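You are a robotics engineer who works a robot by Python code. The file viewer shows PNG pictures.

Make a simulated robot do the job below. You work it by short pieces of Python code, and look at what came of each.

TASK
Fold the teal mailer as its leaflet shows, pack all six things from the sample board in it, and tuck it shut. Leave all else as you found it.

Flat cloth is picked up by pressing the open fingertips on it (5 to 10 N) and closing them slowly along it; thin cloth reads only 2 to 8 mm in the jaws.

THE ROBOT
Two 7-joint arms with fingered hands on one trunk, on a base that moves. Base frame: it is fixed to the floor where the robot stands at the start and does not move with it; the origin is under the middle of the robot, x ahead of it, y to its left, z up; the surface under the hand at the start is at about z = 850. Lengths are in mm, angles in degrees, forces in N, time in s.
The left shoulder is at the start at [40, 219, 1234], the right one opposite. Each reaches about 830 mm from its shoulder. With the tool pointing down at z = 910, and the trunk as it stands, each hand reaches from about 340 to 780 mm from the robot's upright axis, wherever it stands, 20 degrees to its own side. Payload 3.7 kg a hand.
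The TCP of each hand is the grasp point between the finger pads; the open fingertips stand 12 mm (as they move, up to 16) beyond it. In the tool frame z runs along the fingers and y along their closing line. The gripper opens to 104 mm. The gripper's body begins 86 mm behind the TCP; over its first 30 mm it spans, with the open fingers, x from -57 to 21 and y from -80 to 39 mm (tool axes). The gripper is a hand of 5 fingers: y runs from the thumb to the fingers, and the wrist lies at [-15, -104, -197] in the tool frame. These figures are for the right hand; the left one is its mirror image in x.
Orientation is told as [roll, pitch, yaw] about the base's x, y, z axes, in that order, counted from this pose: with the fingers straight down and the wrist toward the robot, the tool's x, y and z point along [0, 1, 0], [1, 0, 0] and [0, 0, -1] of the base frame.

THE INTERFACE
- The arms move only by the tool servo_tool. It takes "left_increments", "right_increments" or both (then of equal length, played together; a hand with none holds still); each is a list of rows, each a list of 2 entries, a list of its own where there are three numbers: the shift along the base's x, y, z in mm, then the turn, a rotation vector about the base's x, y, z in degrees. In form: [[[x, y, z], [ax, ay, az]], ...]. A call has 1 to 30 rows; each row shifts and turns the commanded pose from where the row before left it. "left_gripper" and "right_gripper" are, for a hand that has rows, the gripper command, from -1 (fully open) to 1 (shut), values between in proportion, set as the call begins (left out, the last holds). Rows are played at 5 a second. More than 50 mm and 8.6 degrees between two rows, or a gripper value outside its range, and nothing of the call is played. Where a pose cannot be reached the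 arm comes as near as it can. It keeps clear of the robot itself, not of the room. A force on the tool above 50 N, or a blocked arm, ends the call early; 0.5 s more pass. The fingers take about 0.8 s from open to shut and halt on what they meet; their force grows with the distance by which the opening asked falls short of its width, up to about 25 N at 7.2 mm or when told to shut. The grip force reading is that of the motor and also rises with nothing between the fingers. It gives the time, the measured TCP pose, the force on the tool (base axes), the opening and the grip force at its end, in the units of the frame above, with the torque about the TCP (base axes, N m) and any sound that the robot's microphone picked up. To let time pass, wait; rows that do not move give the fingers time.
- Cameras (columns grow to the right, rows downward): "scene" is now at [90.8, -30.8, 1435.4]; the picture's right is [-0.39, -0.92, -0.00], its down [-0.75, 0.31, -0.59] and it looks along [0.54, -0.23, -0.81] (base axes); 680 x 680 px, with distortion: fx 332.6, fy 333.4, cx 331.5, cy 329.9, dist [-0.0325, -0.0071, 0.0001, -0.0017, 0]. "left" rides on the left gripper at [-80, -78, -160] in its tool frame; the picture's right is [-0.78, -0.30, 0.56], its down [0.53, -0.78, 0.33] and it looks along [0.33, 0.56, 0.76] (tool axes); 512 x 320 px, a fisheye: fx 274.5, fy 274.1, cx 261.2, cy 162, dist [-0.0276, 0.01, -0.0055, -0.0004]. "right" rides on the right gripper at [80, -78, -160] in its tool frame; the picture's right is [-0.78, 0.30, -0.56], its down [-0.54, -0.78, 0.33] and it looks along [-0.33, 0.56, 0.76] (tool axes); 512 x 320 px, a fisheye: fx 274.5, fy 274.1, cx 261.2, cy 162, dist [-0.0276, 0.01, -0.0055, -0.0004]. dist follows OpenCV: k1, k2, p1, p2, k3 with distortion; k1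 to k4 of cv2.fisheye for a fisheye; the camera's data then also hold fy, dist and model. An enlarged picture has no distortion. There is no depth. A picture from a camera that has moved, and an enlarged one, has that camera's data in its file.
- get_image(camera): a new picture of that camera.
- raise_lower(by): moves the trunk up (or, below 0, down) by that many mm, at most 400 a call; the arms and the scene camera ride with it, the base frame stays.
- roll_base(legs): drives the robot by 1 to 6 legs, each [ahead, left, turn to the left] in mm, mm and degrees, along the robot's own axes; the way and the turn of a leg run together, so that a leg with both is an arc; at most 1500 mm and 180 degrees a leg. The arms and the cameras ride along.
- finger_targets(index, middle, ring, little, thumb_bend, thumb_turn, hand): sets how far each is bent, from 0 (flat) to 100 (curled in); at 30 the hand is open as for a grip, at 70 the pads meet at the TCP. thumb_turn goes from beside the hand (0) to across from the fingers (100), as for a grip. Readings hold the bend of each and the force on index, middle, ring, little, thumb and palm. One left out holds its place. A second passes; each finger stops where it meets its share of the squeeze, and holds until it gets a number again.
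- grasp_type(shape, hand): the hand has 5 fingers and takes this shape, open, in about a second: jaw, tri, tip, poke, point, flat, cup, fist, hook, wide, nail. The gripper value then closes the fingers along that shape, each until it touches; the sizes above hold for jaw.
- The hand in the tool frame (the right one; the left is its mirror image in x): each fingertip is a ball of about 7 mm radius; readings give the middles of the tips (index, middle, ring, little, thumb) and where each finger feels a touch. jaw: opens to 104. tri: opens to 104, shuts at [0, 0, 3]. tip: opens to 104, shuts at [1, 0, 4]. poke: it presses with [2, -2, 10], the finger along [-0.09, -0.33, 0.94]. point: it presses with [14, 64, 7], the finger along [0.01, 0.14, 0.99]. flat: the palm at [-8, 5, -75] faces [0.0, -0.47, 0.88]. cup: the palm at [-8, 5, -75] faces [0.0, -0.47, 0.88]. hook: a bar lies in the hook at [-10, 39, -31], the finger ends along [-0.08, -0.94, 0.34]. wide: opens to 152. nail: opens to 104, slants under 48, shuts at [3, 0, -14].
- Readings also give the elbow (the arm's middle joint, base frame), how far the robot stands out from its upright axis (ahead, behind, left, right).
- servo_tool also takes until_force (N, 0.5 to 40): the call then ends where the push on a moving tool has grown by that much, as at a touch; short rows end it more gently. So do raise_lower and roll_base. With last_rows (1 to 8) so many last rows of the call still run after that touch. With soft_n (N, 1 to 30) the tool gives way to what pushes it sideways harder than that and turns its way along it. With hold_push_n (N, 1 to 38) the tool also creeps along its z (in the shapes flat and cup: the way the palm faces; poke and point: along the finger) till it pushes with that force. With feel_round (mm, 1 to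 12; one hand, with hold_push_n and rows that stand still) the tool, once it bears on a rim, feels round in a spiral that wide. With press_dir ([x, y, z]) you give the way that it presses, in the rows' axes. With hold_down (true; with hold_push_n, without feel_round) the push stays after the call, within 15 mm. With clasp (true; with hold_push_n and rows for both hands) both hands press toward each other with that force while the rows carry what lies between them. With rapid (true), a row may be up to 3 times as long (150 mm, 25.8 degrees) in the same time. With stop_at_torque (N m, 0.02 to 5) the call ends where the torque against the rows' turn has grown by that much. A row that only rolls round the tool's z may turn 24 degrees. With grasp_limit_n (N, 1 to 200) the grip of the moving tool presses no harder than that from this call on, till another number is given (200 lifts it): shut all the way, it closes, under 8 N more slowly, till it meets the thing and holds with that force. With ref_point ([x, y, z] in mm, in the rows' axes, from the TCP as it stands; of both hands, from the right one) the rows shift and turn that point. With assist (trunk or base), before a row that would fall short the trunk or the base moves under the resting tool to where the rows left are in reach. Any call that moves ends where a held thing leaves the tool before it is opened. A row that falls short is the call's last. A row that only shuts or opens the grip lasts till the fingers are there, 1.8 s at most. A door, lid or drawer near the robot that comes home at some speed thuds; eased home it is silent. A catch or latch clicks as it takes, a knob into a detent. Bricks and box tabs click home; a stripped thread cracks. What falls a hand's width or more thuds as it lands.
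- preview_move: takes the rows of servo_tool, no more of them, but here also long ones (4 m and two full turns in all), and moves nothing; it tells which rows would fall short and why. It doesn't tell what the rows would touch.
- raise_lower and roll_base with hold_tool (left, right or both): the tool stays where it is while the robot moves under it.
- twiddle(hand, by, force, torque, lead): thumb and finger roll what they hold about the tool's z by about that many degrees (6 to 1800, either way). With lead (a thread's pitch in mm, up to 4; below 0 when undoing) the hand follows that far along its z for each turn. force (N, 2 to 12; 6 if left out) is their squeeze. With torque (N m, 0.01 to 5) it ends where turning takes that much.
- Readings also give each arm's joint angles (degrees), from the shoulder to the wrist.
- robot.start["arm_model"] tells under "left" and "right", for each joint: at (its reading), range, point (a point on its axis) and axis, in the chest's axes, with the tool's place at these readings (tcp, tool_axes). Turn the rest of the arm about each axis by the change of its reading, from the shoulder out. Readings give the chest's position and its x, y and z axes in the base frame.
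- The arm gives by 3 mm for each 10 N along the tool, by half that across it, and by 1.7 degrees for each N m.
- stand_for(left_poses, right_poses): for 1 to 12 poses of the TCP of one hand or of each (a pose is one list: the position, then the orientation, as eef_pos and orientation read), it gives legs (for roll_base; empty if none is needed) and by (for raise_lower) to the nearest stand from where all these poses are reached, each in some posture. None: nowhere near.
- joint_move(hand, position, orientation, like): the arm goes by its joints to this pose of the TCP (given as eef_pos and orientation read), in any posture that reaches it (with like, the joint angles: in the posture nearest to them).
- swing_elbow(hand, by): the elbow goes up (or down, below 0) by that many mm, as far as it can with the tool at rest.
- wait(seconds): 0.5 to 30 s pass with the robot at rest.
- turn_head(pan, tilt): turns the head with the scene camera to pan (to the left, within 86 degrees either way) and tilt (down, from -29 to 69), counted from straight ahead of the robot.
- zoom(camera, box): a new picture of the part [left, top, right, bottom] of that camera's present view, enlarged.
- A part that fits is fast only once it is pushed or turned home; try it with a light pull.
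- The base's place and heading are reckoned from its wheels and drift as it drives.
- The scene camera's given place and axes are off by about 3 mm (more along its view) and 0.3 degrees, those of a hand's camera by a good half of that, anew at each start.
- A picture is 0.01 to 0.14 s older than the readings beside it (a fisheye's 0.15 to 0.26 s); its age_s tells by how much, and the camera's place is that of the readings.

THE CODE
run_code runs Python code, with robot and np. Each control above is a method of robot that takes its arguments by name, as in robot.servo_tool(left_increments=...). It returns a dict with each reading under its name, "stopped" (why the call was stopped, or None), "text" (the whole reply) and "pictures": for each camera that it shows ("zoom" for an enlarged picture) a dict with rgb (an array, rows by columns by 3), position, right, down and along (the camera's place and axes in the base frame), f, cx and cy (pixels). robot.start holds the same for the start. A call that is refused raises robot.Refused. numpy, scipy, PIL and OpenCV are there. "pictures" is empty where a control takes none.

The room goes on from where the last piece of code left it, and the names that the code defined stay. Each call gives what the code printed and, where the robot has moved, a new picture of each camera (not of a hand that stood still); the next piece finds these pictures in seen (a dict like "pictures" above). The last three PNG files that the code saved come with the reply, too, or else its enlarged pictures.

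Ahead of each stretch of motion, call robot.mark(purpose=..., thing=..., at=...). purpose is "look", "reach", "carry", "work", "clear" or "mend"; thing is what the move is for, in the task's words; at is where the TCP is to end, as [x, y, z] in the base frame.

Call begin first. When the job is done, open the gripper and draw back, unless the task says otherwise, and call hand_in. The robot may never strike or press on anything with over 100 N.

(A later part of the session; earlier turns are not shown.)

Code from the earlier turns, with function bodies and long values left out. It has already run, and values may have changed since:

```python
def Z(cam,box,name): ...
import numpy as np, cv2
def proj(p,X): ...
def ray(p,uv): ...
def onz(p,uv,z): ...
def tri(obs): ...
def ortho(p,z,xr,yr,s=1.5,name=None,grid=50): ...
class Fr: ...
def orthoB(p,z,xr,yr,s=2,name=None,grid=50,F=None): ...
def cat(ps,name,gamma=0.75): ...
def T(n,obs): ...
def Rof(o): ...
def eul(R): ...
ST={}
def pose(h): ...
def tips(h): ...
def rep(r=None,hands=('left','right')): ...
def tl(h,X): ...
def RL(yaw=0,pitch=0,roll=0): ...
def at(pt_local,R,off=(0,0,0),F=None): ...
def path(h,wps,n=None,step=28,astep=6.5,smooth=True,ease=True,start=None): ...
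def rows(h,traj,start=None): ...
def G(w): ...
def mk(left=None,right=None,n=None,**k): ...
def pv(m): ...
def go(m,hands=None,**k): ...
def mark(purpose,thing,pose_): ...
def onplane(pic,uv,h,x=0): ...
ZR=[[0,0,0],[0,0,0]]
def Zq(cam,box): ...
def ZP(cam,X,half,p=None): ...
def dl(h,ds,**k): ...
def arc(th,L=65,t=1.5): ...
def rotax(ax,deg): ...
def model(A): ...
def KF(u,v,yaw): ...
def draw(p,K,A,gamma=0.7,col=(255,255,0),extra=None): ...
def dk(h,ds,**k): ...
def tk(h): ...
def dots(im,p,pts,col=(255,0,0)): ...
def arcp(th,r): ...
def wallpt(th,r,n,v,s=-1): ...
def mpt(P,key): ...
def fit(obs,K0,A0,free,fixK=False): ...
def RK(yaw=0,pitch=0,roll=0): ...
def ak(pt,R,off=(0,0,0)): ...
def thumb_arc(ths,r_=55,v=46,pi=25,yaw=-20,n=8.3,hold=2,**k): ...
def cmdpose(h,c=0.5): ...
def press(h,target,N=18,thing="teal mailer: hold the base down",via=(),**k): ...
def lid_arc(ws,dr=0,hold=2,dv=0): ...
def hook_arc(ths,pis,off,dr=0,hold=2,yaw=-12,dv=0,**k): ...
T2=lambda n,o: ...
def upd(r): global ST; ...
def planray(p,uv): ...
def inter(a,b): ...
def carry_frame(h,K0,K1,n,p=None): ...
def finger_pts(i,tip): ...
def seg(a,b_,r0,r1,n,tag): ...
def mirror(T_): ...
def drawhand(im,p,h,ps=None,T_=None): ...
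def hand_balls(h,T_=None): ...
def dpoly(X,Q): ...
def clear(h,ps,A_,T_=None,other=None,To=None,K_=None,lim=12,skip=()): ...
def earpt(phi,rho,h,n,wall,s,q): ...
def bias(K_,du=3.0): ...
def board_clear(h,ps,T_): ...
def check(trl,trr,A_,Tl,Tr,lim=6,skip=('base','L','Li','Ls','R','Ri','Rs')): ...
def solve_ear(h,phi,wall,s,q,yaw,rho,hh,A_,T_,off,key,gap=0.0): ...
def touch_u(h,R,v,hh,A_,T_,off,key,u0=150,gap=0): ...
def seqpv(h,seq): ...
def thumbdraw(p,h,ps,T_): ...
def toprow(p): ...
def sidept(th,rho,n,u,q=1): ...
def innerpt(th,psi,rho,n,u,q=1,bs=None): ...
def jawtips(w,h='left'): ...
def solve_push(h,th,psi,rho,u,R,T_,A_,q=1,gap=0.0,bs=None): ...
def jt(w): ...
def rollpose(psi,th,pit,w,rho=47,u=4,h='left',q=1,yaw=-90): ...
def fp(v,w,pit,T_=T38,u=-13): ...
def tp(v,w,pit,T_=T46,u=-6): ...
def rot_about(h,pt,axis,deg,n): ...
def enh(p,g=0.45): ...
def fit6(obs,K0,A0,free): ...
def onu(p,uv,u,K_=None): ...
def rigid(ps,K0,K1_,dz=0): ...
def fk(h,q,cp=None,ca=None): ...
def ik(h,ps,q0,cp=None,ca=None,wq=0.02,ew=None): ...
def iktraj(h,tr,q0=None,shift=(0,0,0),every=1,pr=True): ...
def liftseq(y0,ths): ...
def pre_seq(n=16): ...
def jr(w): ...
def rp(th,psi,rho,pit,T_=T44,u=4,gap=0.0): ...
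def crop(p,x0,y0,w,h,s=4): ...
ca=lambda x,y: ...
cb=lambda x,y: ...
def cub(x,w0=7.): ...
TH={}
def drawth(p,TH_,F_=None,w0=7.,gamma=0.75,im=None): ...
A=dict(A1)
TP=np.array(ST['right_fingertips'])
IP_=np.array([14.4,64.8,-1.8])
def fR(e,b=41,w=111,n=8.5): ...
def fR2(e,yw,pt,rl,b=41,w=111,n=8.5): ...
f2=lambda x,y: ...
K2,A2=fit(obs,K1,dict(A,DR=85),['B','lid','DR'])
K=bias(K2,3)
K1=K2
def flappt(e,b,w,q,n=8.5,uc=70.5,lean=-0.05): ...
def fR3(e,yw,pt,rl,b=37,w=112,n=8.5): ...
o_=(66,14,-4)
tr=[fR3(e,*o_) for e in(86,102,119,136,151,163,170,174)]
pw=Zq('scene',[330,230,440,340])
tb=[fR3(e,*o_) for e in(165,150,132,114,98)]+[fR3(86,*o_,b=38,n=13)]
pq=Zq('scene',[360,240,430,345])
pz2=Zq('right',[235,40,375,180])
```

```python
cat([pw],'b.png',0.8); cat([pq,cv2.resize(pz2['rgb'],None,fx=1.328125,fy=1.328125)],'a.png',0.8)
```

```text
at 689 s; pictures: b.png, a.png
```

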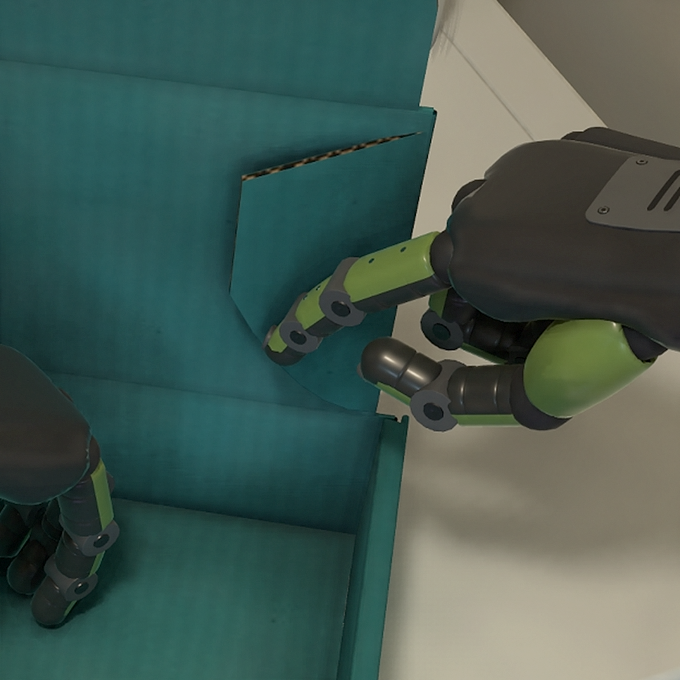

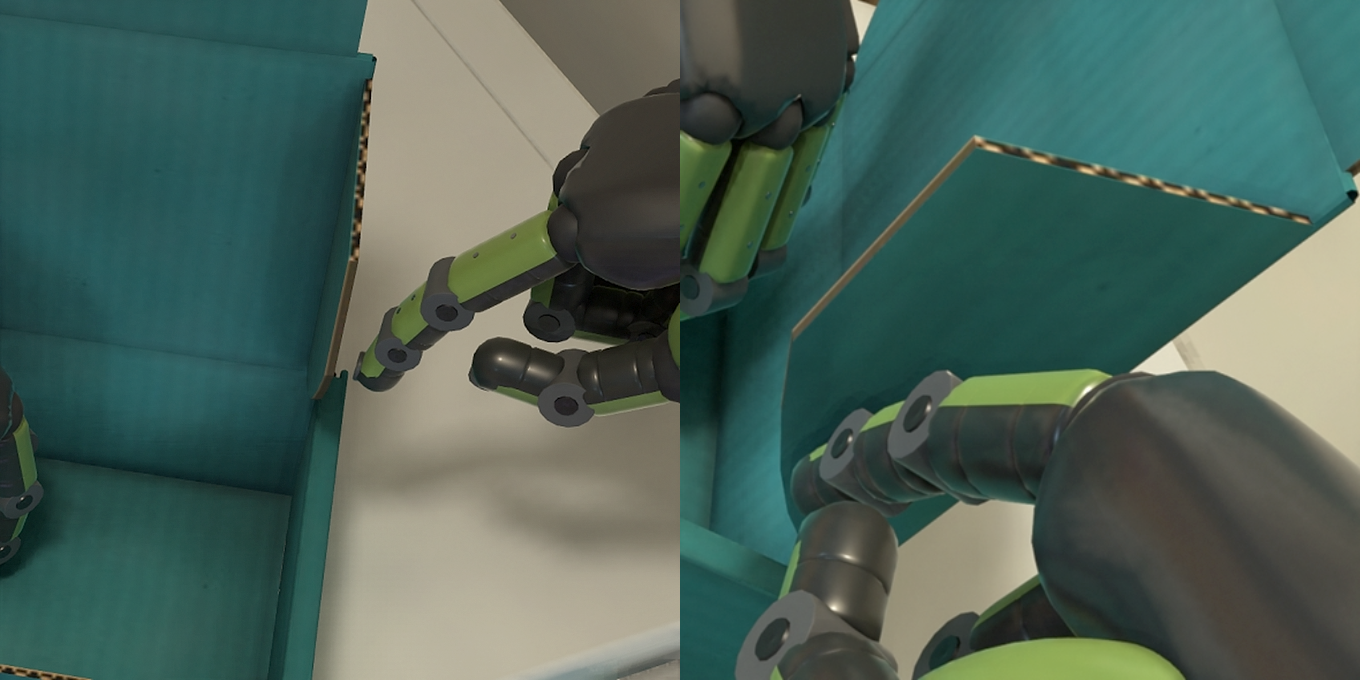

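```python
A.update(DR=87.5,lid=4)
IPL=IP_*[-1,1,1]; TPL=TP*[-1,1,1]
for rl in(45,-45): print(rl,np.round(K.R.T@RK(0,0,rl)@[0,0,1],2))
RLf=RK(0,0,-45)
def fL(e,b=40,w=111,n=8.5,uc=70.5,lean=-0.05,R_=None): return ak(flappt(e,b,w,1,n,uc,lean),RLf if R_ is None else R_,IPL)
Rp=RK(55,0); prsR=ak((-18,-2,9.6),Rp,IP_)
wr=[ak((-12,-118,112),RK(70,6),IP_),ak((-25,-70,100),RK(60,2),IP_),ak((-20,-8,50),Rp,IP_),(prsR[0]+[0,0,7],Rp)]
pL=K.l(pose('left')[0])
wl=[ak((-14,34,84),RK(-42,0)),ak((-20,110,118),RK(-20,0,-22)),ak((90,174,140),RLf,IPL)]
n=18; trl=path('left',wl,n=14); trl+= [trl[-1]]*(n-14); trr=[pose('right')]*2+path('right',wr,n=n-2)
check(trl,trr,A,jt(34),TP,lim=8,skip=('base',))
ql=iktraj('left',trl,every=4); qr=iktraj('right',trr,every=3)
for e in(0,45,90,130,173): print(e,clear('left',fL(e),dict(A,DL=e),TPL,other=prsR,To=TP,lim=14,skip=('base',)))
iktraj('left',[fL(e) for e in range(0,174,24)],q0=ql,every=2)
```

```text
45 [ 0.    0.71 -0.71]
-45 [-0.   -0.71 -0.71]
0 R [  32. -177.  101.] {'DR': ('index3', 4)}
1 R [  32. -177.  101.] {'DR': ('index3', 4)}
11 R [-48. -98.  79.] {'DR': ('palm', -2)}
12 R [-47. -83.  67.] {'DR': ('palm', -1)}
13 R [-46. -73.  56.] {'DR': ('palm', 4)}
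14 R [-45. -69.  46.] {'DR': ('palm', 6)}
15 R [-44. -66.  36.] {'Rs': ('ring2', 8), 'Ri': ('ring2', 8)}
16 R [-44. -64.  25.] {'Rs': ('little2', 4), 'Ri': ('little2', 4)}
17 R [-43. -63.  15.] {'F': ('thumb1', 5), 'FR': ('little3', 8), 'Rs': ('little3', 2), 'Ri': ('little3', 2)}
0 q [ 70.   8. -86.  63.  81. -45. -14.] err 0.0 elbow [-157.  435.  280.]
4 q [ 75.  15. -83.  73.  82. -50.  -1.] err 0.0 elbow [-147.  470.  306.]
8 q [ 71.  25. -75.  69.  95. -51.   5.] err 0.0 elbow [-156.  524.  295.]
12 q [ 67.  24. -66.  56. 106. -50.   2.] err 0.0 elbow [-162.  525.  277.]
16 q [ 66.  23. -65.  52. 108. -50.   1.] err 0.0 elbow [-162.  519.  275.]
17 q [ 66.  23. -65.  52. 108. -50.   1.] err 0.0 elbow [-162.  519.  275.]
0 q [  94.   66. -115.   91.  -50.   34.  124.] err 0.0 elbow [-445. -271.  388.]
3 q [  98.   70. -119.   99.  -57.   31.  133.] err 0.0 elbow [-468. -277.  394.]
6 q [ 104.   72. -126.  109.  -76.   27.  156.] err 0.0 elbow [-481. -279.  402.]
9 q [ 118.   56. -147.  110.  -73.   15.  172.] err 22.1 elbow [-415. -252.  457.]
12 q [ 111.   44. -147.  103.  -63.    9.  172.] err 33.7 elbow [-353. -216.  457.]
15 q [ 106.   38. -147.   98.  -60.    5.  172.] err 35.9 elbow [-325. -197.  440.]
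17 q [ 103.   37. -147.   96.  -60.    3.  172.] err 34.9 elbow [-316. -191.  427.]
0 {'DL': ('index2', -4)}
45 {'DL': ('index3', 1)}
90 {'DL': ('index3', 0)}
130 {'DL': ('index3', 0)}
173 {'lid': ('index3', 4), 'DL': ('index3', -1)}
0 q [ 63.  24. -67.  60. 105. -44.   6.] err 0.0 elbow [-171.  525.  256.]
2 q [ 61.  31. -70.  72. 101. -40.  14.] err 0.0 elbow [-182.  560.  254.]
4 q [ 61.  32. -73.  80.  95. -36.  23.] err 0.0 elbow [-184.  568.  255.]
6 q [ 62.  28. -75.  79.  90. -34.  29.] err 0.0 elbow [-177.  547.  255.]
7 q [ 62.  25. -75.  76.  90. -35.  28.] err 0.0 elbow [-173.  530.  255.]
at 689 s; pictures: none, as the robot has not moved
```

```python
Rp=RK(80,0); prsR=ak((-16,-8,13.6),Rp); wpR=ak((-58,-160,122),RK(80,4))
trl=path('left',wl); trr=path('right',[wpR],n=len(trl))
tr2=path('right',[ak((-45,-70,112),Rp),ak((-20,-12,72),Rp),(prsR[0]+[0,0,6],Rp)],start=wpR)
check(trl,trr,A,jt(34),TP,lim=8,skip=('base',)); print(clear('right',wpR,A,jr(104),other=False,skip=('base',)))
for p_ in tr2: 
    c=clear('right',p_,A,jr(34),other=False,lim=10,skip=('base',))
    if c: print(np.round(K.l(p_[0])),c)
print(clear('left',fL(173),dict(A,DL=173),TPL,other=prsR,To=jr(34),lim=14,skip=('base',)),clear('right',prsR,dict(A,DL=135),jr(34),other=False,lim=14,skip=('base',)))
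iktraj('right',trr+tr2,every=4)
mark("reach","left dust flap",wl[-1])
r=go({'left_increments':rows('left',trl,start=cmdpose('left')),'right_increments':rows('right',trr)})
r=robot.grasp_type(shape='jaw',hand='right'); upd(r)
r=robot.grasp_type(shape='point',hand='left'); rep(r); tk('left'); tk('right'); print(ST['left_fingertips'])
pw=Zq('scene',[230,190,450,410]); cat([draw(pw,K1,A)],'a.png',1)
```

```text
0 R [  28. -176.  102.] {'DR': ('index3', 3)}
1 R [  24. -175.  103.] {'DR': ('index3', 2)}
2 R [  19. -174.  104.] {'DR': ('index3', 1)}
3 R [  14. -173.  105.] {'DR': ('index3', 0)}
4 R [   8. -172.  106.] {'DR': ('index3', 1)}
5 R [   1. -171.  108.] {'DR': ('index3', 4)}
{'DR': ('little3', 11)}
[ -56. -128.  121.] {'DR': ('little1', 8)}
[ -54. -109.  119.] {'DR': ('little1', 10)}
[-17.  -9.  52.] {'DR': ('wrist', 9)}
[-16.  -8.  36.] {'DR': ('wrist', 0)}
[-16.  -8.  20.] {'DR': ('wrist', -6)}
{'lid': ('index3', 4), 'DL': ('index3', -1)} {'DR': ('wrist', -8), 'table': ('middle3', 2)}
0 q [  94.   66. -115.   92.  -51.   34.  125.] err 0.0 elbow [-446. -271.  389.]
4 q [  97.   67. -118.   97.  -55.   33.  130.] err 0.0 elbow [-454. -273.  395.]
8 q [ 101.   69. -121.  104.  -62.   33.  138.] err 0.0 elbow [-465. -276.  402.]
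12 q [ 105.   70. -123.  110.  -68.   33.  144.] err 0.0 elbow [-472. -277.  406.]
16 q [ 106.   68. -124.  112.  -72.   32.  152.] err 0.0 elbow [-459. -274.  413.]
20 q [ 105.   50. -125.  105.  -77.   29.  166.] err 0.0 elbow [-370. -234.  430.]
24 q [  94.   37. -122.   89.  -75.   24.  163.] err 0.0 elbow [-311. -191.  392.]
26 q [  89.   36. -121.   86.  -74.   22.  160.] err 0.0 elbow [-305. -184.  371.]
t 692.4 stopped: None {}
  >> ["left joints allow a turn about the tool's z of: [30.0, -90.0]", "right joints allow a turn about the tool's z of: [10.0, -330.0]", 'stops so far: 1']
left tcp [ 96.4 186.7 126.1] rpy [-44.7   0.2 -32.6] F [ 0.6 -0.2  0. ] w 32.8 ff [0.0, 0.0, 0.0, 0.0, 0.0, 0.1] elbow [-161.  530.  273.] q [ 66.  25. -65.  54. 108. -50.   2.]
right tcp [-158.   -63.   120.7] rpy [ 0.  -4.1 47.2] F [-0.7 -1.1 -0.5] w 95.9 ff [0.1, 0.0, 0.1, 0.0, 0.0, 0.0] elbow [-484. -277.  404.] q [ 106.   72. -123.  114.  -72.   34.  149.]
t 695.2 stopped: None {}
  >> ['stops so far: 1']
left tcp [ 96.1 186.9 126.1] rpy [-44.6   0.2 -32.6] F [-0.6 -0.1 -0.4] w 0.0 ff [0.0, 0.1, 0.0, 0.0, 0.1, 0.0] elbow [-162.  531.  276.] q [ 66.  25. -65.  55. 108. -50.   2.]
right tcp [-158.5  -62.8  121.2] rpy [ 0.  -4.1 47.2] F [-1.   0.8  0.1] w 97.4 ff [0.1, 0.0, 0.0, 0.0, 0.1, 0.0] elbow [-484. -277.  404.] q [ 106.   72. -123.  114.  -72.   34.  149.]
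left K index [ 89.5 175.3 137.6] thumb [ 56.5 190.6 157.1] F [-0.5 -0.4 -0.4]
right K index [ -54.2 -107.6  121.2] thumb [ -68.3 -219.5  114.7] F [-1.3  0.1  0.1]
[[-15.0, 65.9, -1.7], [9.9, -7.3, -54.5], [24.8, -10.1, -59.3], [36.4, -11.0, -62.7], [-17.8, 32.7, -26.1]]
at 696 s; pictures: scene, right, left, a.png
```

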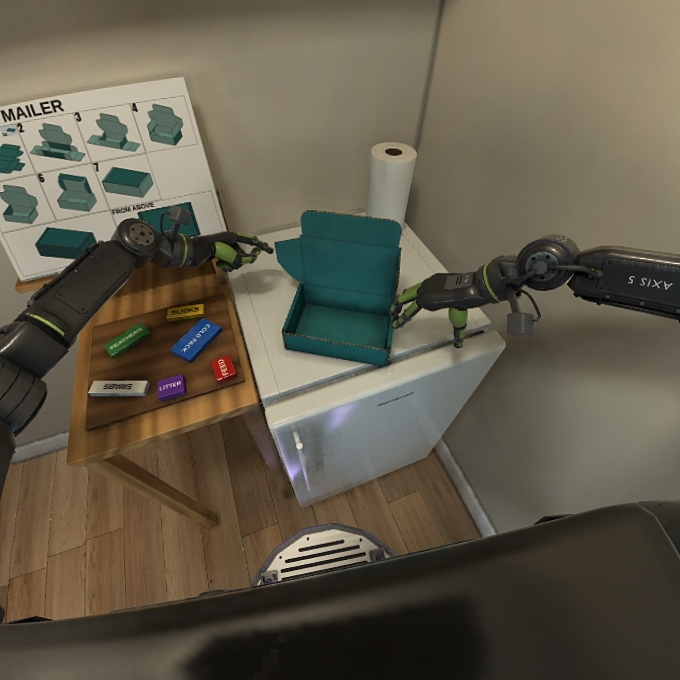

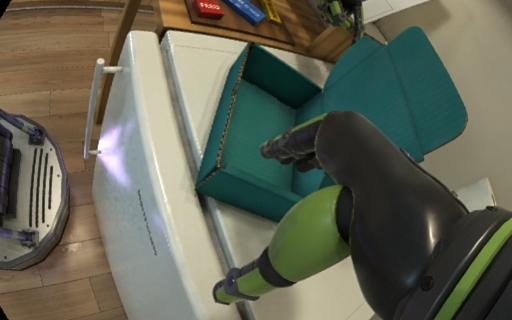

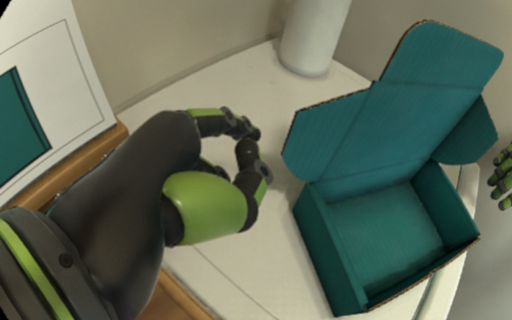

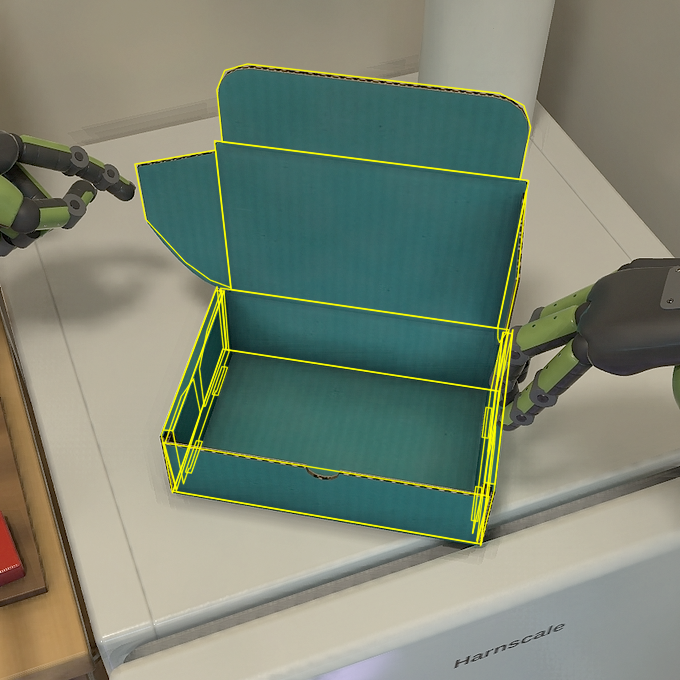

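```python
bd1=Zq('scene',[80,290,250,430]); bd2=Zq('scene',[150,295,245,405]); bd3=Zq('scene',[82,315,177,410])
TPL=np.array(ST['left_fingertips']); IPL=np.array([-14.7,65.4,-1.8])
best=[]
for u_,v_,yw,pt,rl in((-26,0,80,0,0),(-24,0,80,-10,0),(-20,-5,84,-14,0),(-20,0,85,0,-7),(-26,10,82,-6,0),(-20,-10,86,-18,0)):
    Rp=RK(yw,pt,rl); prsR=ak((u_,v_,14.5),Rp)
    tr2=path('right',[ak((-47,-70,114),RK(80,0)),ak((u_-6,v_-4,74),Rp),(prsR[0]+[0,0,6],Rp)])
    q=np.array(ST['right_joint angles'],float); emax=0; j7=0
    for p_ in tr2: q,e_,el=ik('right',p_,q); emax=max(emax,e_); j7=max(j7,q[6])
    print((u_,v_,yw,pt,rl),np.round(q),round(j7),round(emax,1),clear('right',prsR,dict(A,DL=135),jr(24),other=fL(173),To=TPL,lim=16,skip=('base',)))
cat([drawth(bd1,TH),drawth(bd2,TH)],'a.png',1)
```

```text
(-26, 0, 80, 0, 0) [  90.   35. -123.   88.  -79.   21.  167.] 171 0.0 {'DR': ('wrist', 5), 'table': ('middle3', 3)}
(-24, 0, 80, -10, 0) [  93.   28. -125.   84.  -76.   30.  169.] 172 0.0 {'table': ('middle3', 0)}
(-20, -5, 84, -14, 0) [  92.   27. -123.   80.  -74.   37.  162.] 168 0.0 {'table': ('middle3', -1)}
(-20, 0, 85, 0, -7) [  92.   34. -126.   90.  -90.   18.  170.] 172 0.0 {'DR': ('wrist', 12), 'table': ('index3', 3)}
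(-26, 10, 82, -6, 0) [  91.   30. -122.   84.  -77.   28.  165.] 170 0.0 {'table': ('middle3', 1)}
(-20, -10, 86, -18, 0) [  92.   25. -123.   78.  -73.   41.  160.] 167 0.0 {'table': ('middle3', -2)}
at 699 s; pictures: a.png
```

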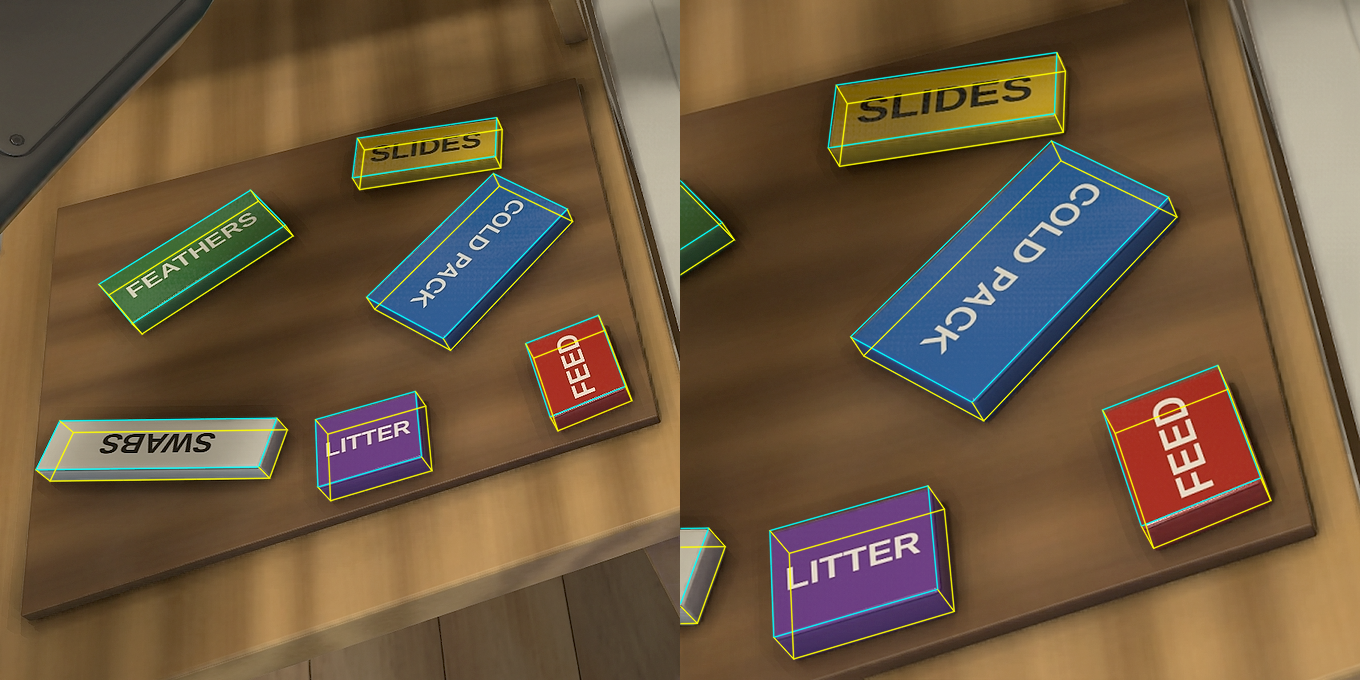

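```python
Rp=RK(85,-10); prsR=ak((-20,-5,14),Rp)
tr2=path('right',[ak((-47,-70,116),RK(82,-2)),ak((-26,-9,74),Rp),(prsR[0]+[0,0,7],Rp)])
trl=path('left',[fL(0,n=15)],n=len(tr2))
mark("reach","teal mailer: hold the base down",prsR)
r=go({'left_increments':rows('left',trl),'right_increments':rows('right',tr2)},right_gripper=1)
r=go({'right_increments':[[[0,0,-2.5],[0,0,0]]]*6},until_force=4)
robot.mark(purpose="work", thing="teal mailer: hold the base down", at=ST['right_eef_pos'])
r=go({'right_increments':[ZR]*5},hold_push_n=20,hold_down=True); tk('right'); tk('left')
pw=Zq('scene',[230,190,450,410]); pz=Zq('left',[200,60,360,220]); cat([draw(pw,K1,A),draw(pz,K,A)],'a.png',1)
```

```text
t 702.8 stopped: None {}
  >> ["left joints allow a turn about the tool's z of: [40.0, -90.0]", "right joints allow a turn about the tool's z of: [10.0, -70.0]", 'stops so far: 1']
left tcp [ 69.6 156.4  98.3] rpy [-45.2   0.3 -32.1] F [0.7 0.3 0.2] w 0.0 ff [0.3, 0.1, 0.0, 0.1, 0.1, 0.0] elbow [-170.  523.  255.] q [ 62.  24. -67.  60. 104. -44.   7.]
right tcp [-43.9  51.5  22.6] rpy [ 0.1  9.8 53.2] F [-0.4 -0.7  2.8] w 51.9 ff [2.3, 0.1, 0.0, 0.1, 0.0, 0.1] elbow [-282. -158.  388.] q [  92.   30. -123.   83.  -72.   32.  159.]
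t 704.6 stopped: stopped in row 5 (right hand): the force on the tool changed by as much as was asked; the commanded pose now lies on the row's line, as far along as the tool got {}
  >> ["right joints allow a turn about the tool's z of: [10.0, -70.0]", 'stops so far: 1', "stopped in row 5 (right hand): the force on the tool changed by as much as was asked; the commanded pose now lies on the row's line, as far along as the tool got"]
right tcp [-41.8  50.3  16.9] rpy [ 0.3 10.  53.1] F [ 0.5 -0.2  0.2] w 10.3 ff [0.0, 0.0, 0.0, 0.1, 0.1, 0.0] elbow [-282. -158.  384.] q [  92.   29. -123.   82.  -72.   32.  158.]
t 706.4 stopped: None {}
  >> ["right joints allow a turn about the tool's z of: [10.0, -70.0]", 'stops so far: 1']
right tcp [-39.8  51.9  13.3] rpy [ 0.2  9.2 52.9] F [ 0.2  2.5 15.4] w 0.4 ff [17.7, 0.8, 0.0, 0.0, 0.0, 0.0] elbow [-279. -155.  380.] q [  91.   29. -123.   81.  -71.   32.  157.]
right K index [-25.7   0.9   9.8] thumb [-19.4  -9.3  10.4] F [-1.2  2.2 15.4]
left K index [ 80.7 135.6 107.6] thumb [ 49.4 151.6 130.3] F [0.4 0.5 0.5]
at 707 s; pictures: scene, right, left, a.png
```

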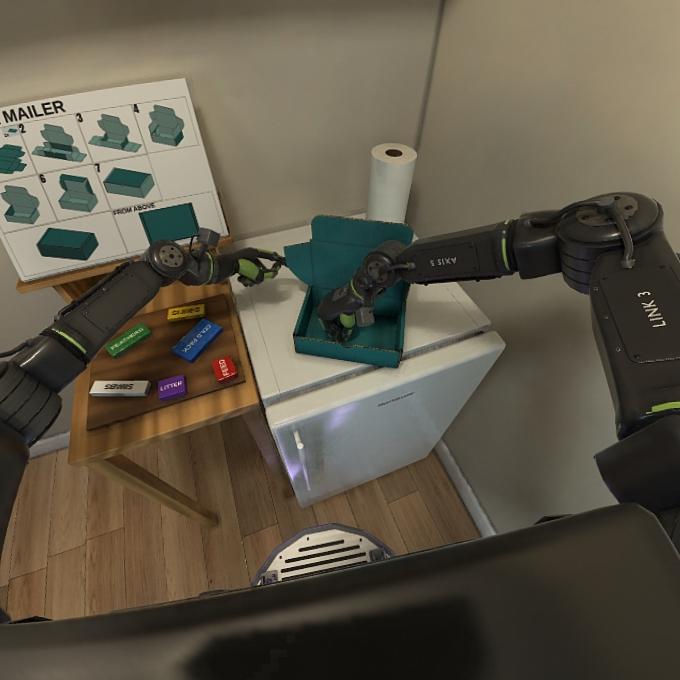

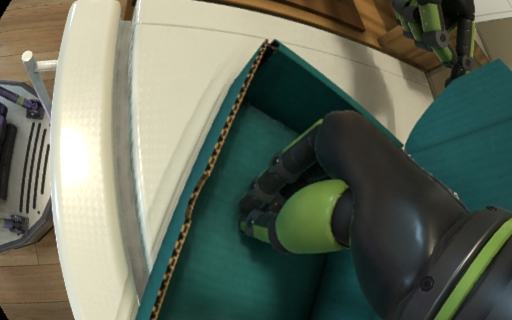

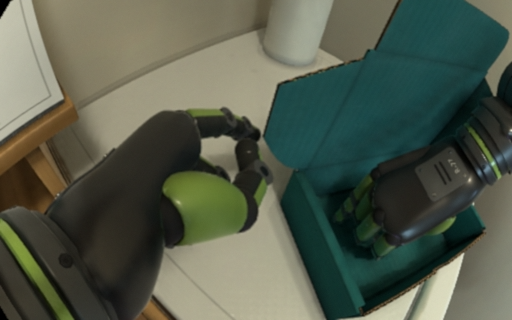

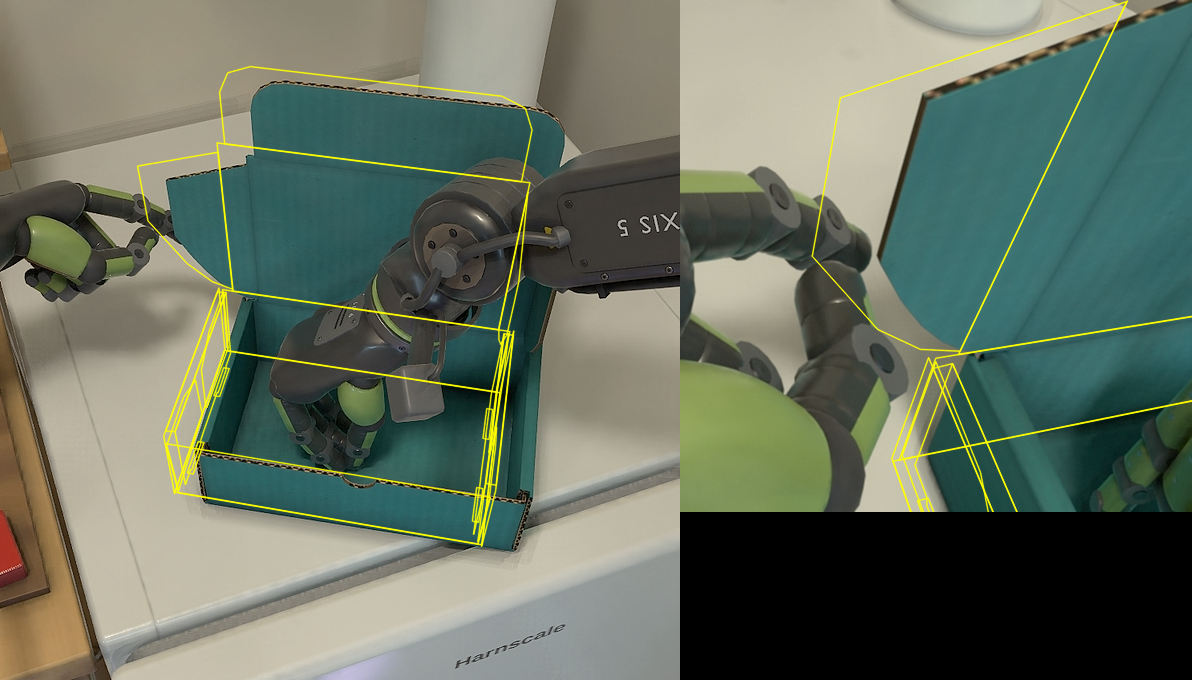

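```python
obs=[(pw,(200,452),('F',2)),(pw,(528,503),('F',1)),(pw,(247,156),('lid',2)),(pw,(167,179),('DL',4)),(pw,(175,237),('DL',3)),(pw,(244,297),('B',2)),(pw,(513,551),('F',0)),(pw,(206,503),('F',3))]
K1,A1=fit(obs,K1,A,['F','B','lid'])
K=bias(K1,3); A=dict(A1)
pr=robot.get_image(camera='right')['pictures']['right']
cat([draw(pw,K1,A),draw(pz,K,A)],'a.png',1); cat([cv2.resize(draw(pr,K,A),None,fx=2,fy=2)],'b.png',1); tk('left'); tk('right')
```

```text
K [-40.1  27.1 -31.4] {'F': 86.2, 'B': 90.8, 'lid': 3.5} res [0.7 0.3 0.5 1.8 2.9 3.3 0.7 1.8]
left K index [ 86.3 156.6 107.6] thumb [ 55.2 173.2 130.3] F [0.4 0.5 0.5]
right K index [-22.2  23.7   9.8] thumb [-16.1  13.4  10.4] F [-1.2  2.3 15.4]
at 707 s; pictures: a.png, b.png
```

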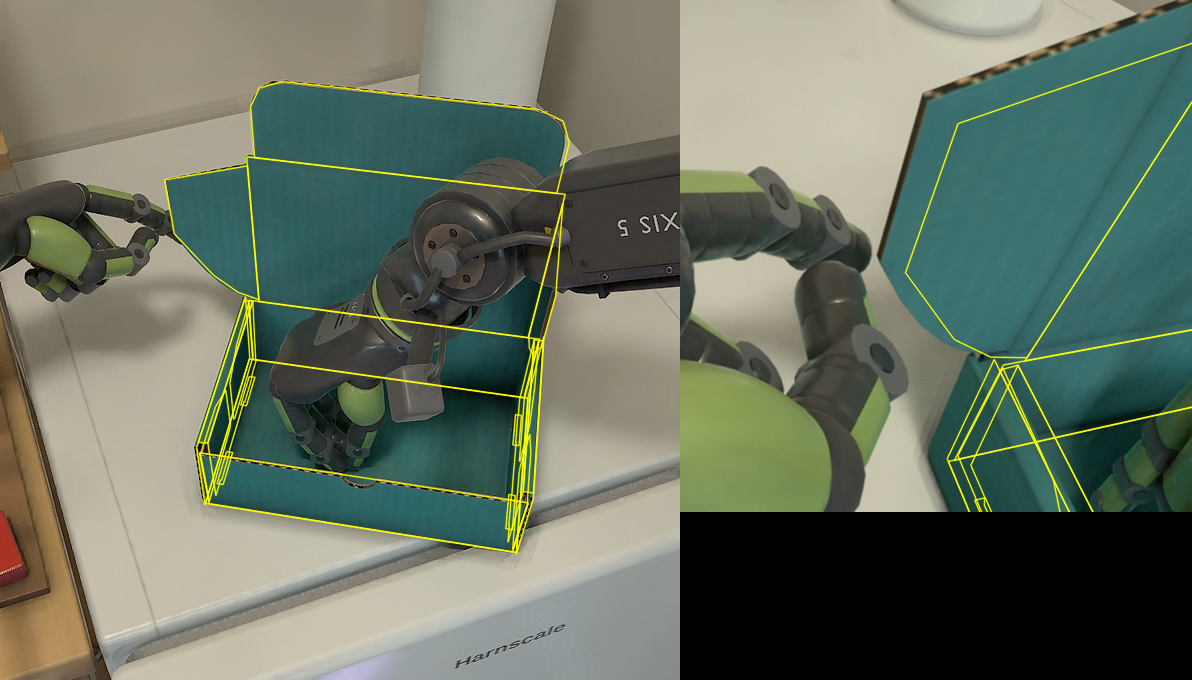

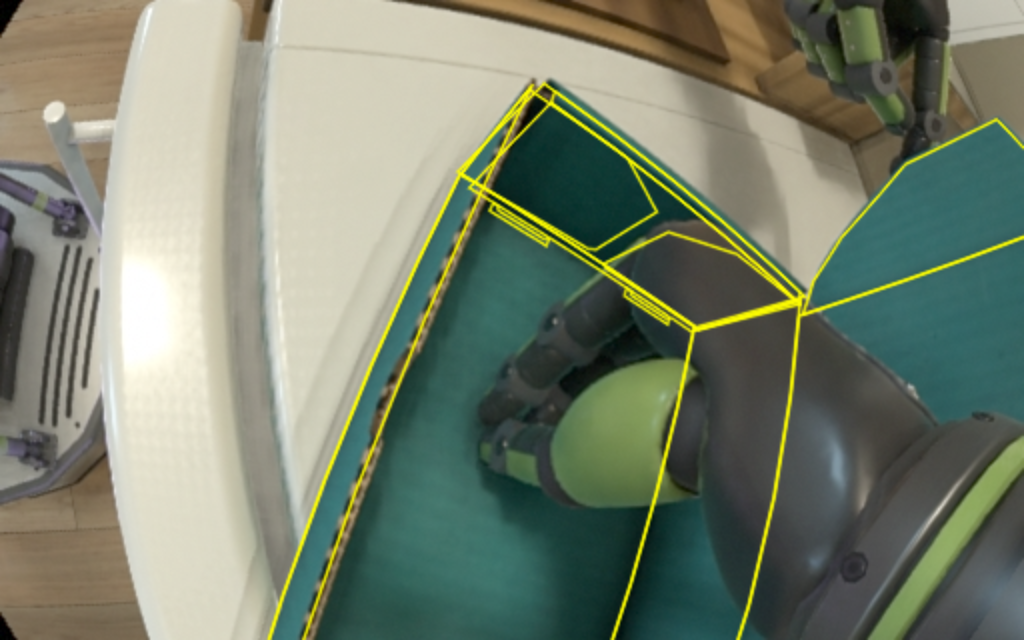

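```python
A.update(B=89.5,lid=4.5,F=85)
for e in(0,45,90,120,140,173): print(e,clear('left',fL(e),dict(A,DL=e),TPL,lim=14,skip=('base',)),clear('right',pose('right'),dict(A,DL=e),other=False,lim=14,skip=('base',)))
print(np.round(proj(pw,tips('left')[0]),1),np.round(proj(pr,tips('left')[0])*2,1))
mark("work","fold the left dust flap in",fL(173))
def fL2(e,n=8.5): return fL(e,b=np.interp(e,[0,80,173],[41,41,37]),w=112,n=n,uc=np.interp(e,[0,60,120],[70,69,70.5]),lean=np.interp(e,[0,30,90,150],[-0.07,-0.12,-0.1,-0.05]))
tr=path('left',[fL2(0,15)],n=4)+[fL2(e) for e in(0,8,18,28,39,50,61,72,80)]
r=go({'left_increments':rows('left',tr)}); tk('left'); print(ST.get('left_touch')); tk('right')
pw=Zq('scene',[230,190,450,410]); pz=Zq('left',[200,60,360,220]); cat([draw(pw,K1,dict(A,DL=80)),pz],'a.png',0.9)
```

```text
0 {'DL': ('index2', -3)} {'table': ('index3', 3)}
45 {'DL': ('index3', 2)} {'table': ('index3', 3)}
90 {'DL': ('index3', 0)} {'table': ('index3', 3)}
120 {'DL': ('index3', -1), 'OTHER': ('index3', 'palm', 19)} {'DL': ('palm', 14), 'table': ('index3', 3)}
140 {'DL': ('index3', -2), 'OTHER': ('index3', 'palm', 9)} {'DL': ('palm', 7), 'table': ('index3', 3)}
173 {'lid': ('index3', 2), 'DL': ('index3', -2), 'OTHER': ('index3', 'palm', 12)} {'table': ('index3', 3)}
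[180.7 228.9] [890.4 202.6]
t 709.6 stopped: None {}
  >> ["left joints allow a turn about the tool's z of: [70.0, -130.0]", 'stops so far: 1']
left tcp [ -6.6 151.9 104.7] rpy [-45.1  -0.2 -31.9] F [3.4 0.6 0.1] w 96.2 ff [2.5, 0.2, 0.0, 0.0, 0.0, 0.1] elbow [-186.  574.  258.] q [ 61.  34. -74.  84.  90. -34.  29.]
left K index [ 20.9 112.9 113.3] thumb [ -7.7 129.9 137.3] F [2.6 2.3 0.1]
[[-17.9, 65.6, 5.5], None, None, None, None]
right K index [-20.3  24.7  11.3] thumb [-15.   19.3  12.1] F [-2.6  0.4 20.2]
at 710 s; pictures: scene, left, a.png
```

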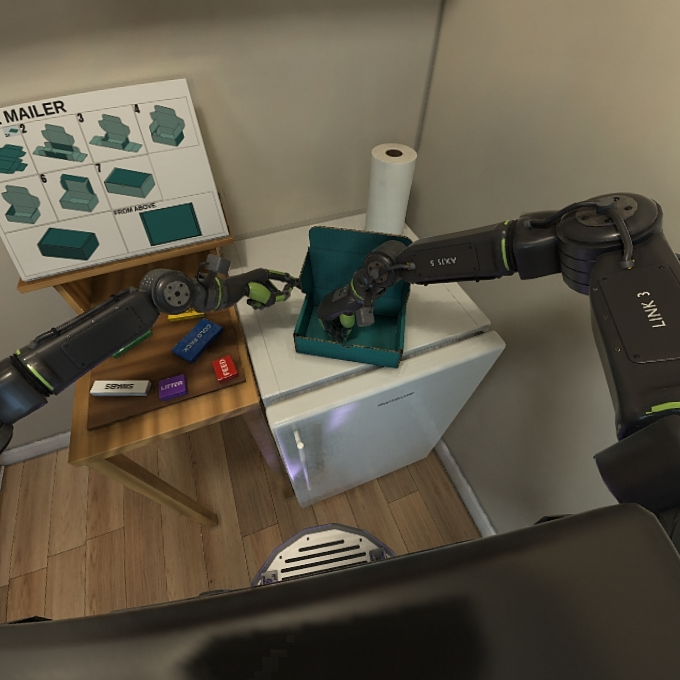

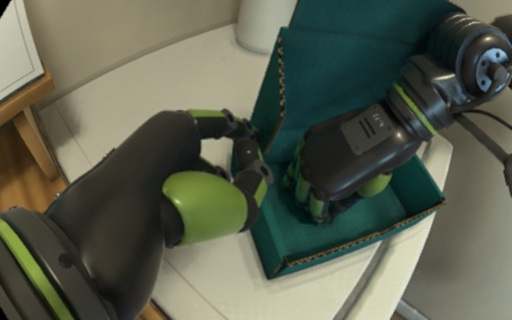

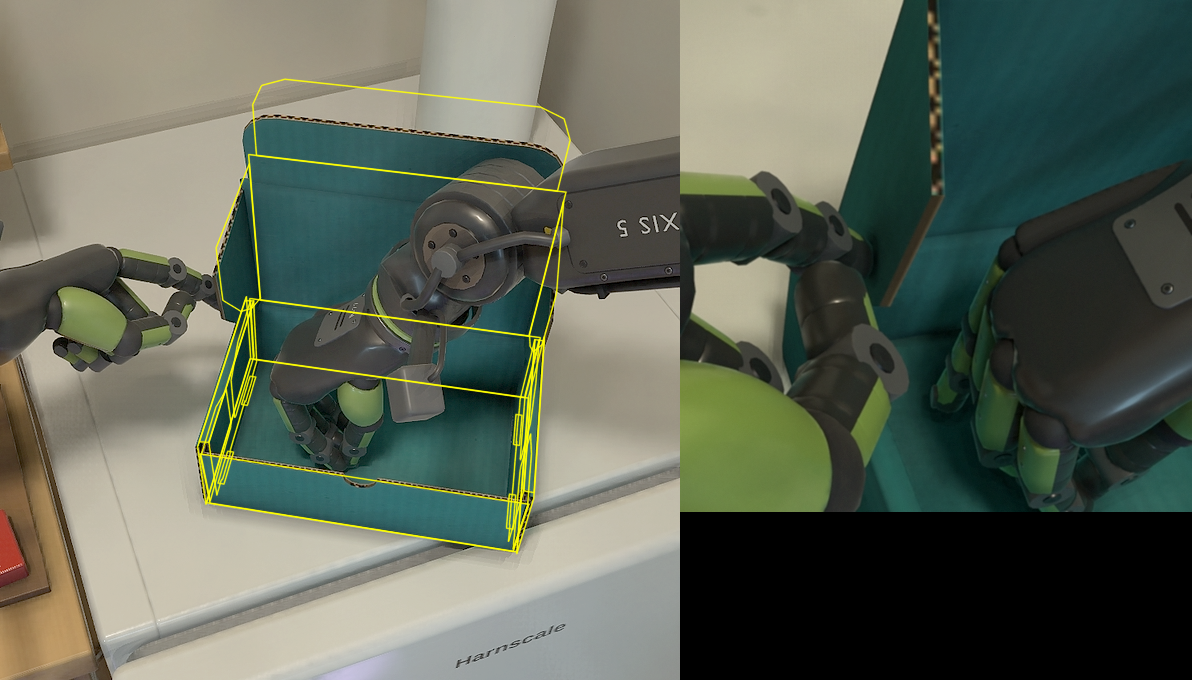

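```python
def fL3(e,n=8.5,b=None): return fL(e,b=np.interp(e,[80,173],[39,37]) if b is None else b,w=112,n=n,uc=71,lean=-0.04)
tr=[fL3(e) for e in(84,93,104,116,128,140,151,161,168,173,175)]
r=go({'left_increments':rows('left',tr)},until_force=8); tk('left'); print(ST.get('left_touch')); tk('right')
pw=Zq('scene',[270,220,390,340]); pz=Zq('left',[200,60,360,220]); cat([pw,pz],'a.png',0.8)
```

```text
t 713.1 stopped: None {}
  >> ["left joints allow a turn about the tool's z of: [60.0, -110.0]", 'stops so far: 1']
left tcp [ -7.2  89.  100. ] rpy [-45.    0.3 -32.9] F [-1.4  0.6 -0.9] w 96.2 ff [1.5, 0.0, 0.1, 0.0, 0.1, 0.0] elbow [-168.  521.  251.] q [ 62.  23. -75.  77.  86. -34.  33.]
left K index [ 55.4  58.3 110.4] thumb [ 25.   75.3 132.3] F [-1.5 -0.2 -0.9]
[[-14.9, 68.7, 0.7], None, None, None, None]
right K index [-20.1  24.5  11.3] thumb [-14.9  19.2  12.1] F [-3.   2.5 20.4]
at 713 s; pictures: scene, left, a.png
```

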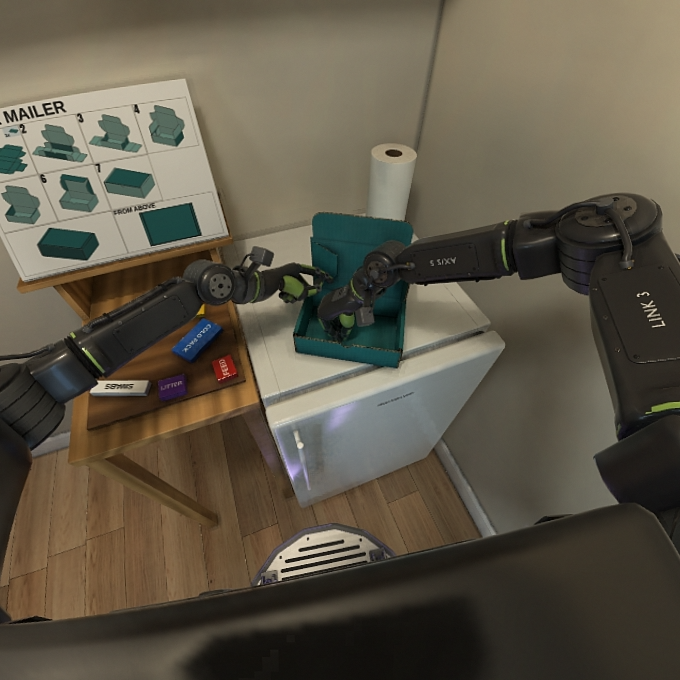

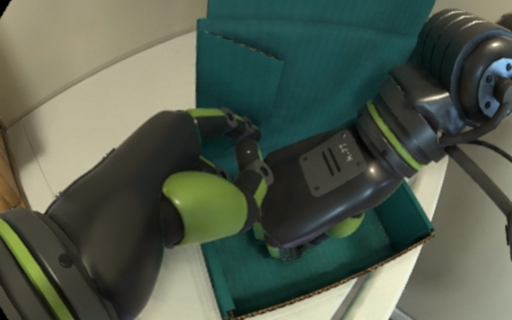

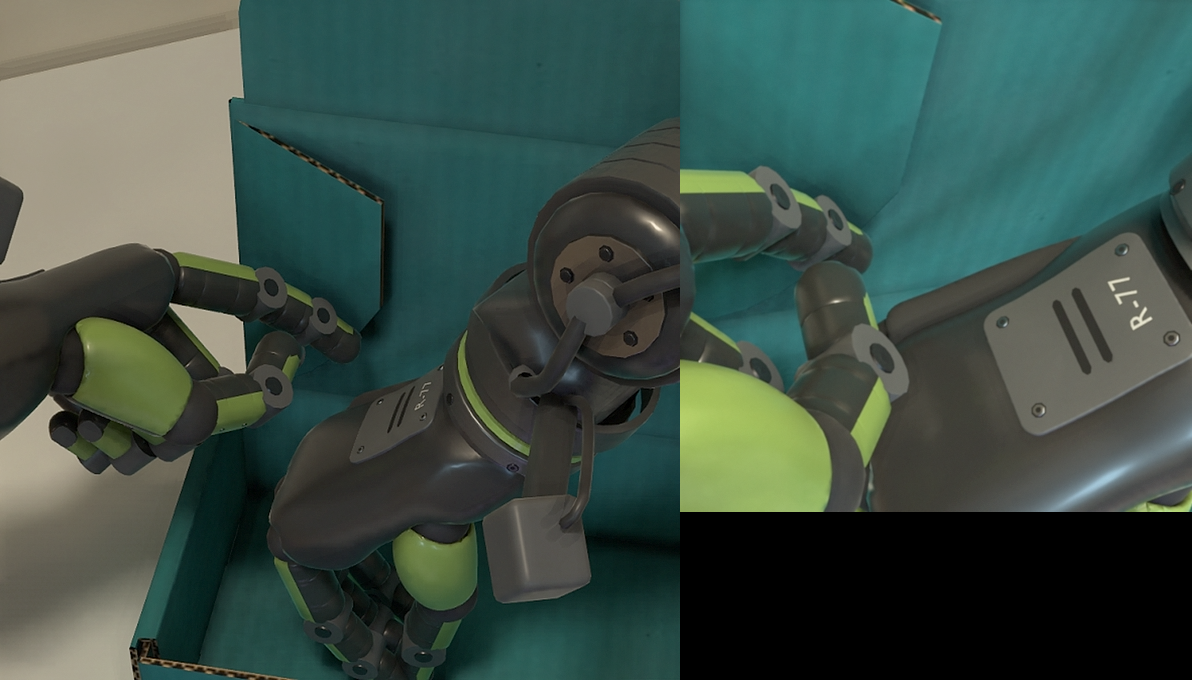

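```python
obs=[(pw,(382,202),('DL',4)),(pw,(380,305),('DL',3)),(pw,(231,100),('lid',2)),(pw,(243,123),('DL',5))]
_,A3=fit(obs,K1,dict(A,DL=170),['lid','DL'],fixK=True)
for e in(160,170,180):
    P=model(dict(A3,DL=e)); print(e,np.round(proj(pw,K1.w(P['DL'][[3,4,5]]))).tolist(),np.round(proj(pw,K1.w(P['lid'][2]))))
```

```text
K [-40.1  27.1 -31.4] {'lid': 2.7, 'DL': 168.4} res [0.7 0.8 0.6 4.7]
160 [[372.0, 320.0], [373.0, 218.0], [230.0, 117.0]] [229.  99.]
170 [[384.0, 303.0], [385.0, 201.0], [230.0, 117.0]] [229.  99.]
180 [[391.0, 284.0], [392.0, 182.0], [230.0, 117.0]] [229.  99.]
at 713 s; pictures: none, as the robot has not moved
```

```python
p0=pose('left'); tr=[(p0[0]+K.R@np.array([2.5,0,0]),p0[1]),(p0[0]+K.R@np.array([4.5,0,0]),p0[1])]; tr+=[tr[-1]]
tr+=[fL3(e) for e in(168,154,137,119,102)]+[fL3(90,n=11,b=38),fL3(86,n=15,b=39)]
r=go({'left_increments':rows('left',tr)}); tk('left')
pw=Zq('scene',[270,220,390,340]); pz=Zq('left',[200,10,360,170]); cat([pw,pz],'a.png',0.8)
```

```text
t 716.2 stopped: None {}
  >> ["left joints allow a turn about the tool's z of: [70.0, -120.0]", 'stops so far: 1']
left tcp [ -2.1 150.   97.5] rpy [-45.   -0.1 -32.1] F [-0.3  0.5 -0.4] w 96.2 ff [0.0, 0.0, 0.1, 0.0, 0.0, 0.0] elbow [-185.  566.  254.] q [ 60.  32. -73.  82.  92. -35.  27.]
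left K index [ 28.  113.9 108.4] thumb [ -2.8 130.5 130. ] F [-0.5  0.3 -0.4]
at 716 s; pictures: scene, left, a.png
```

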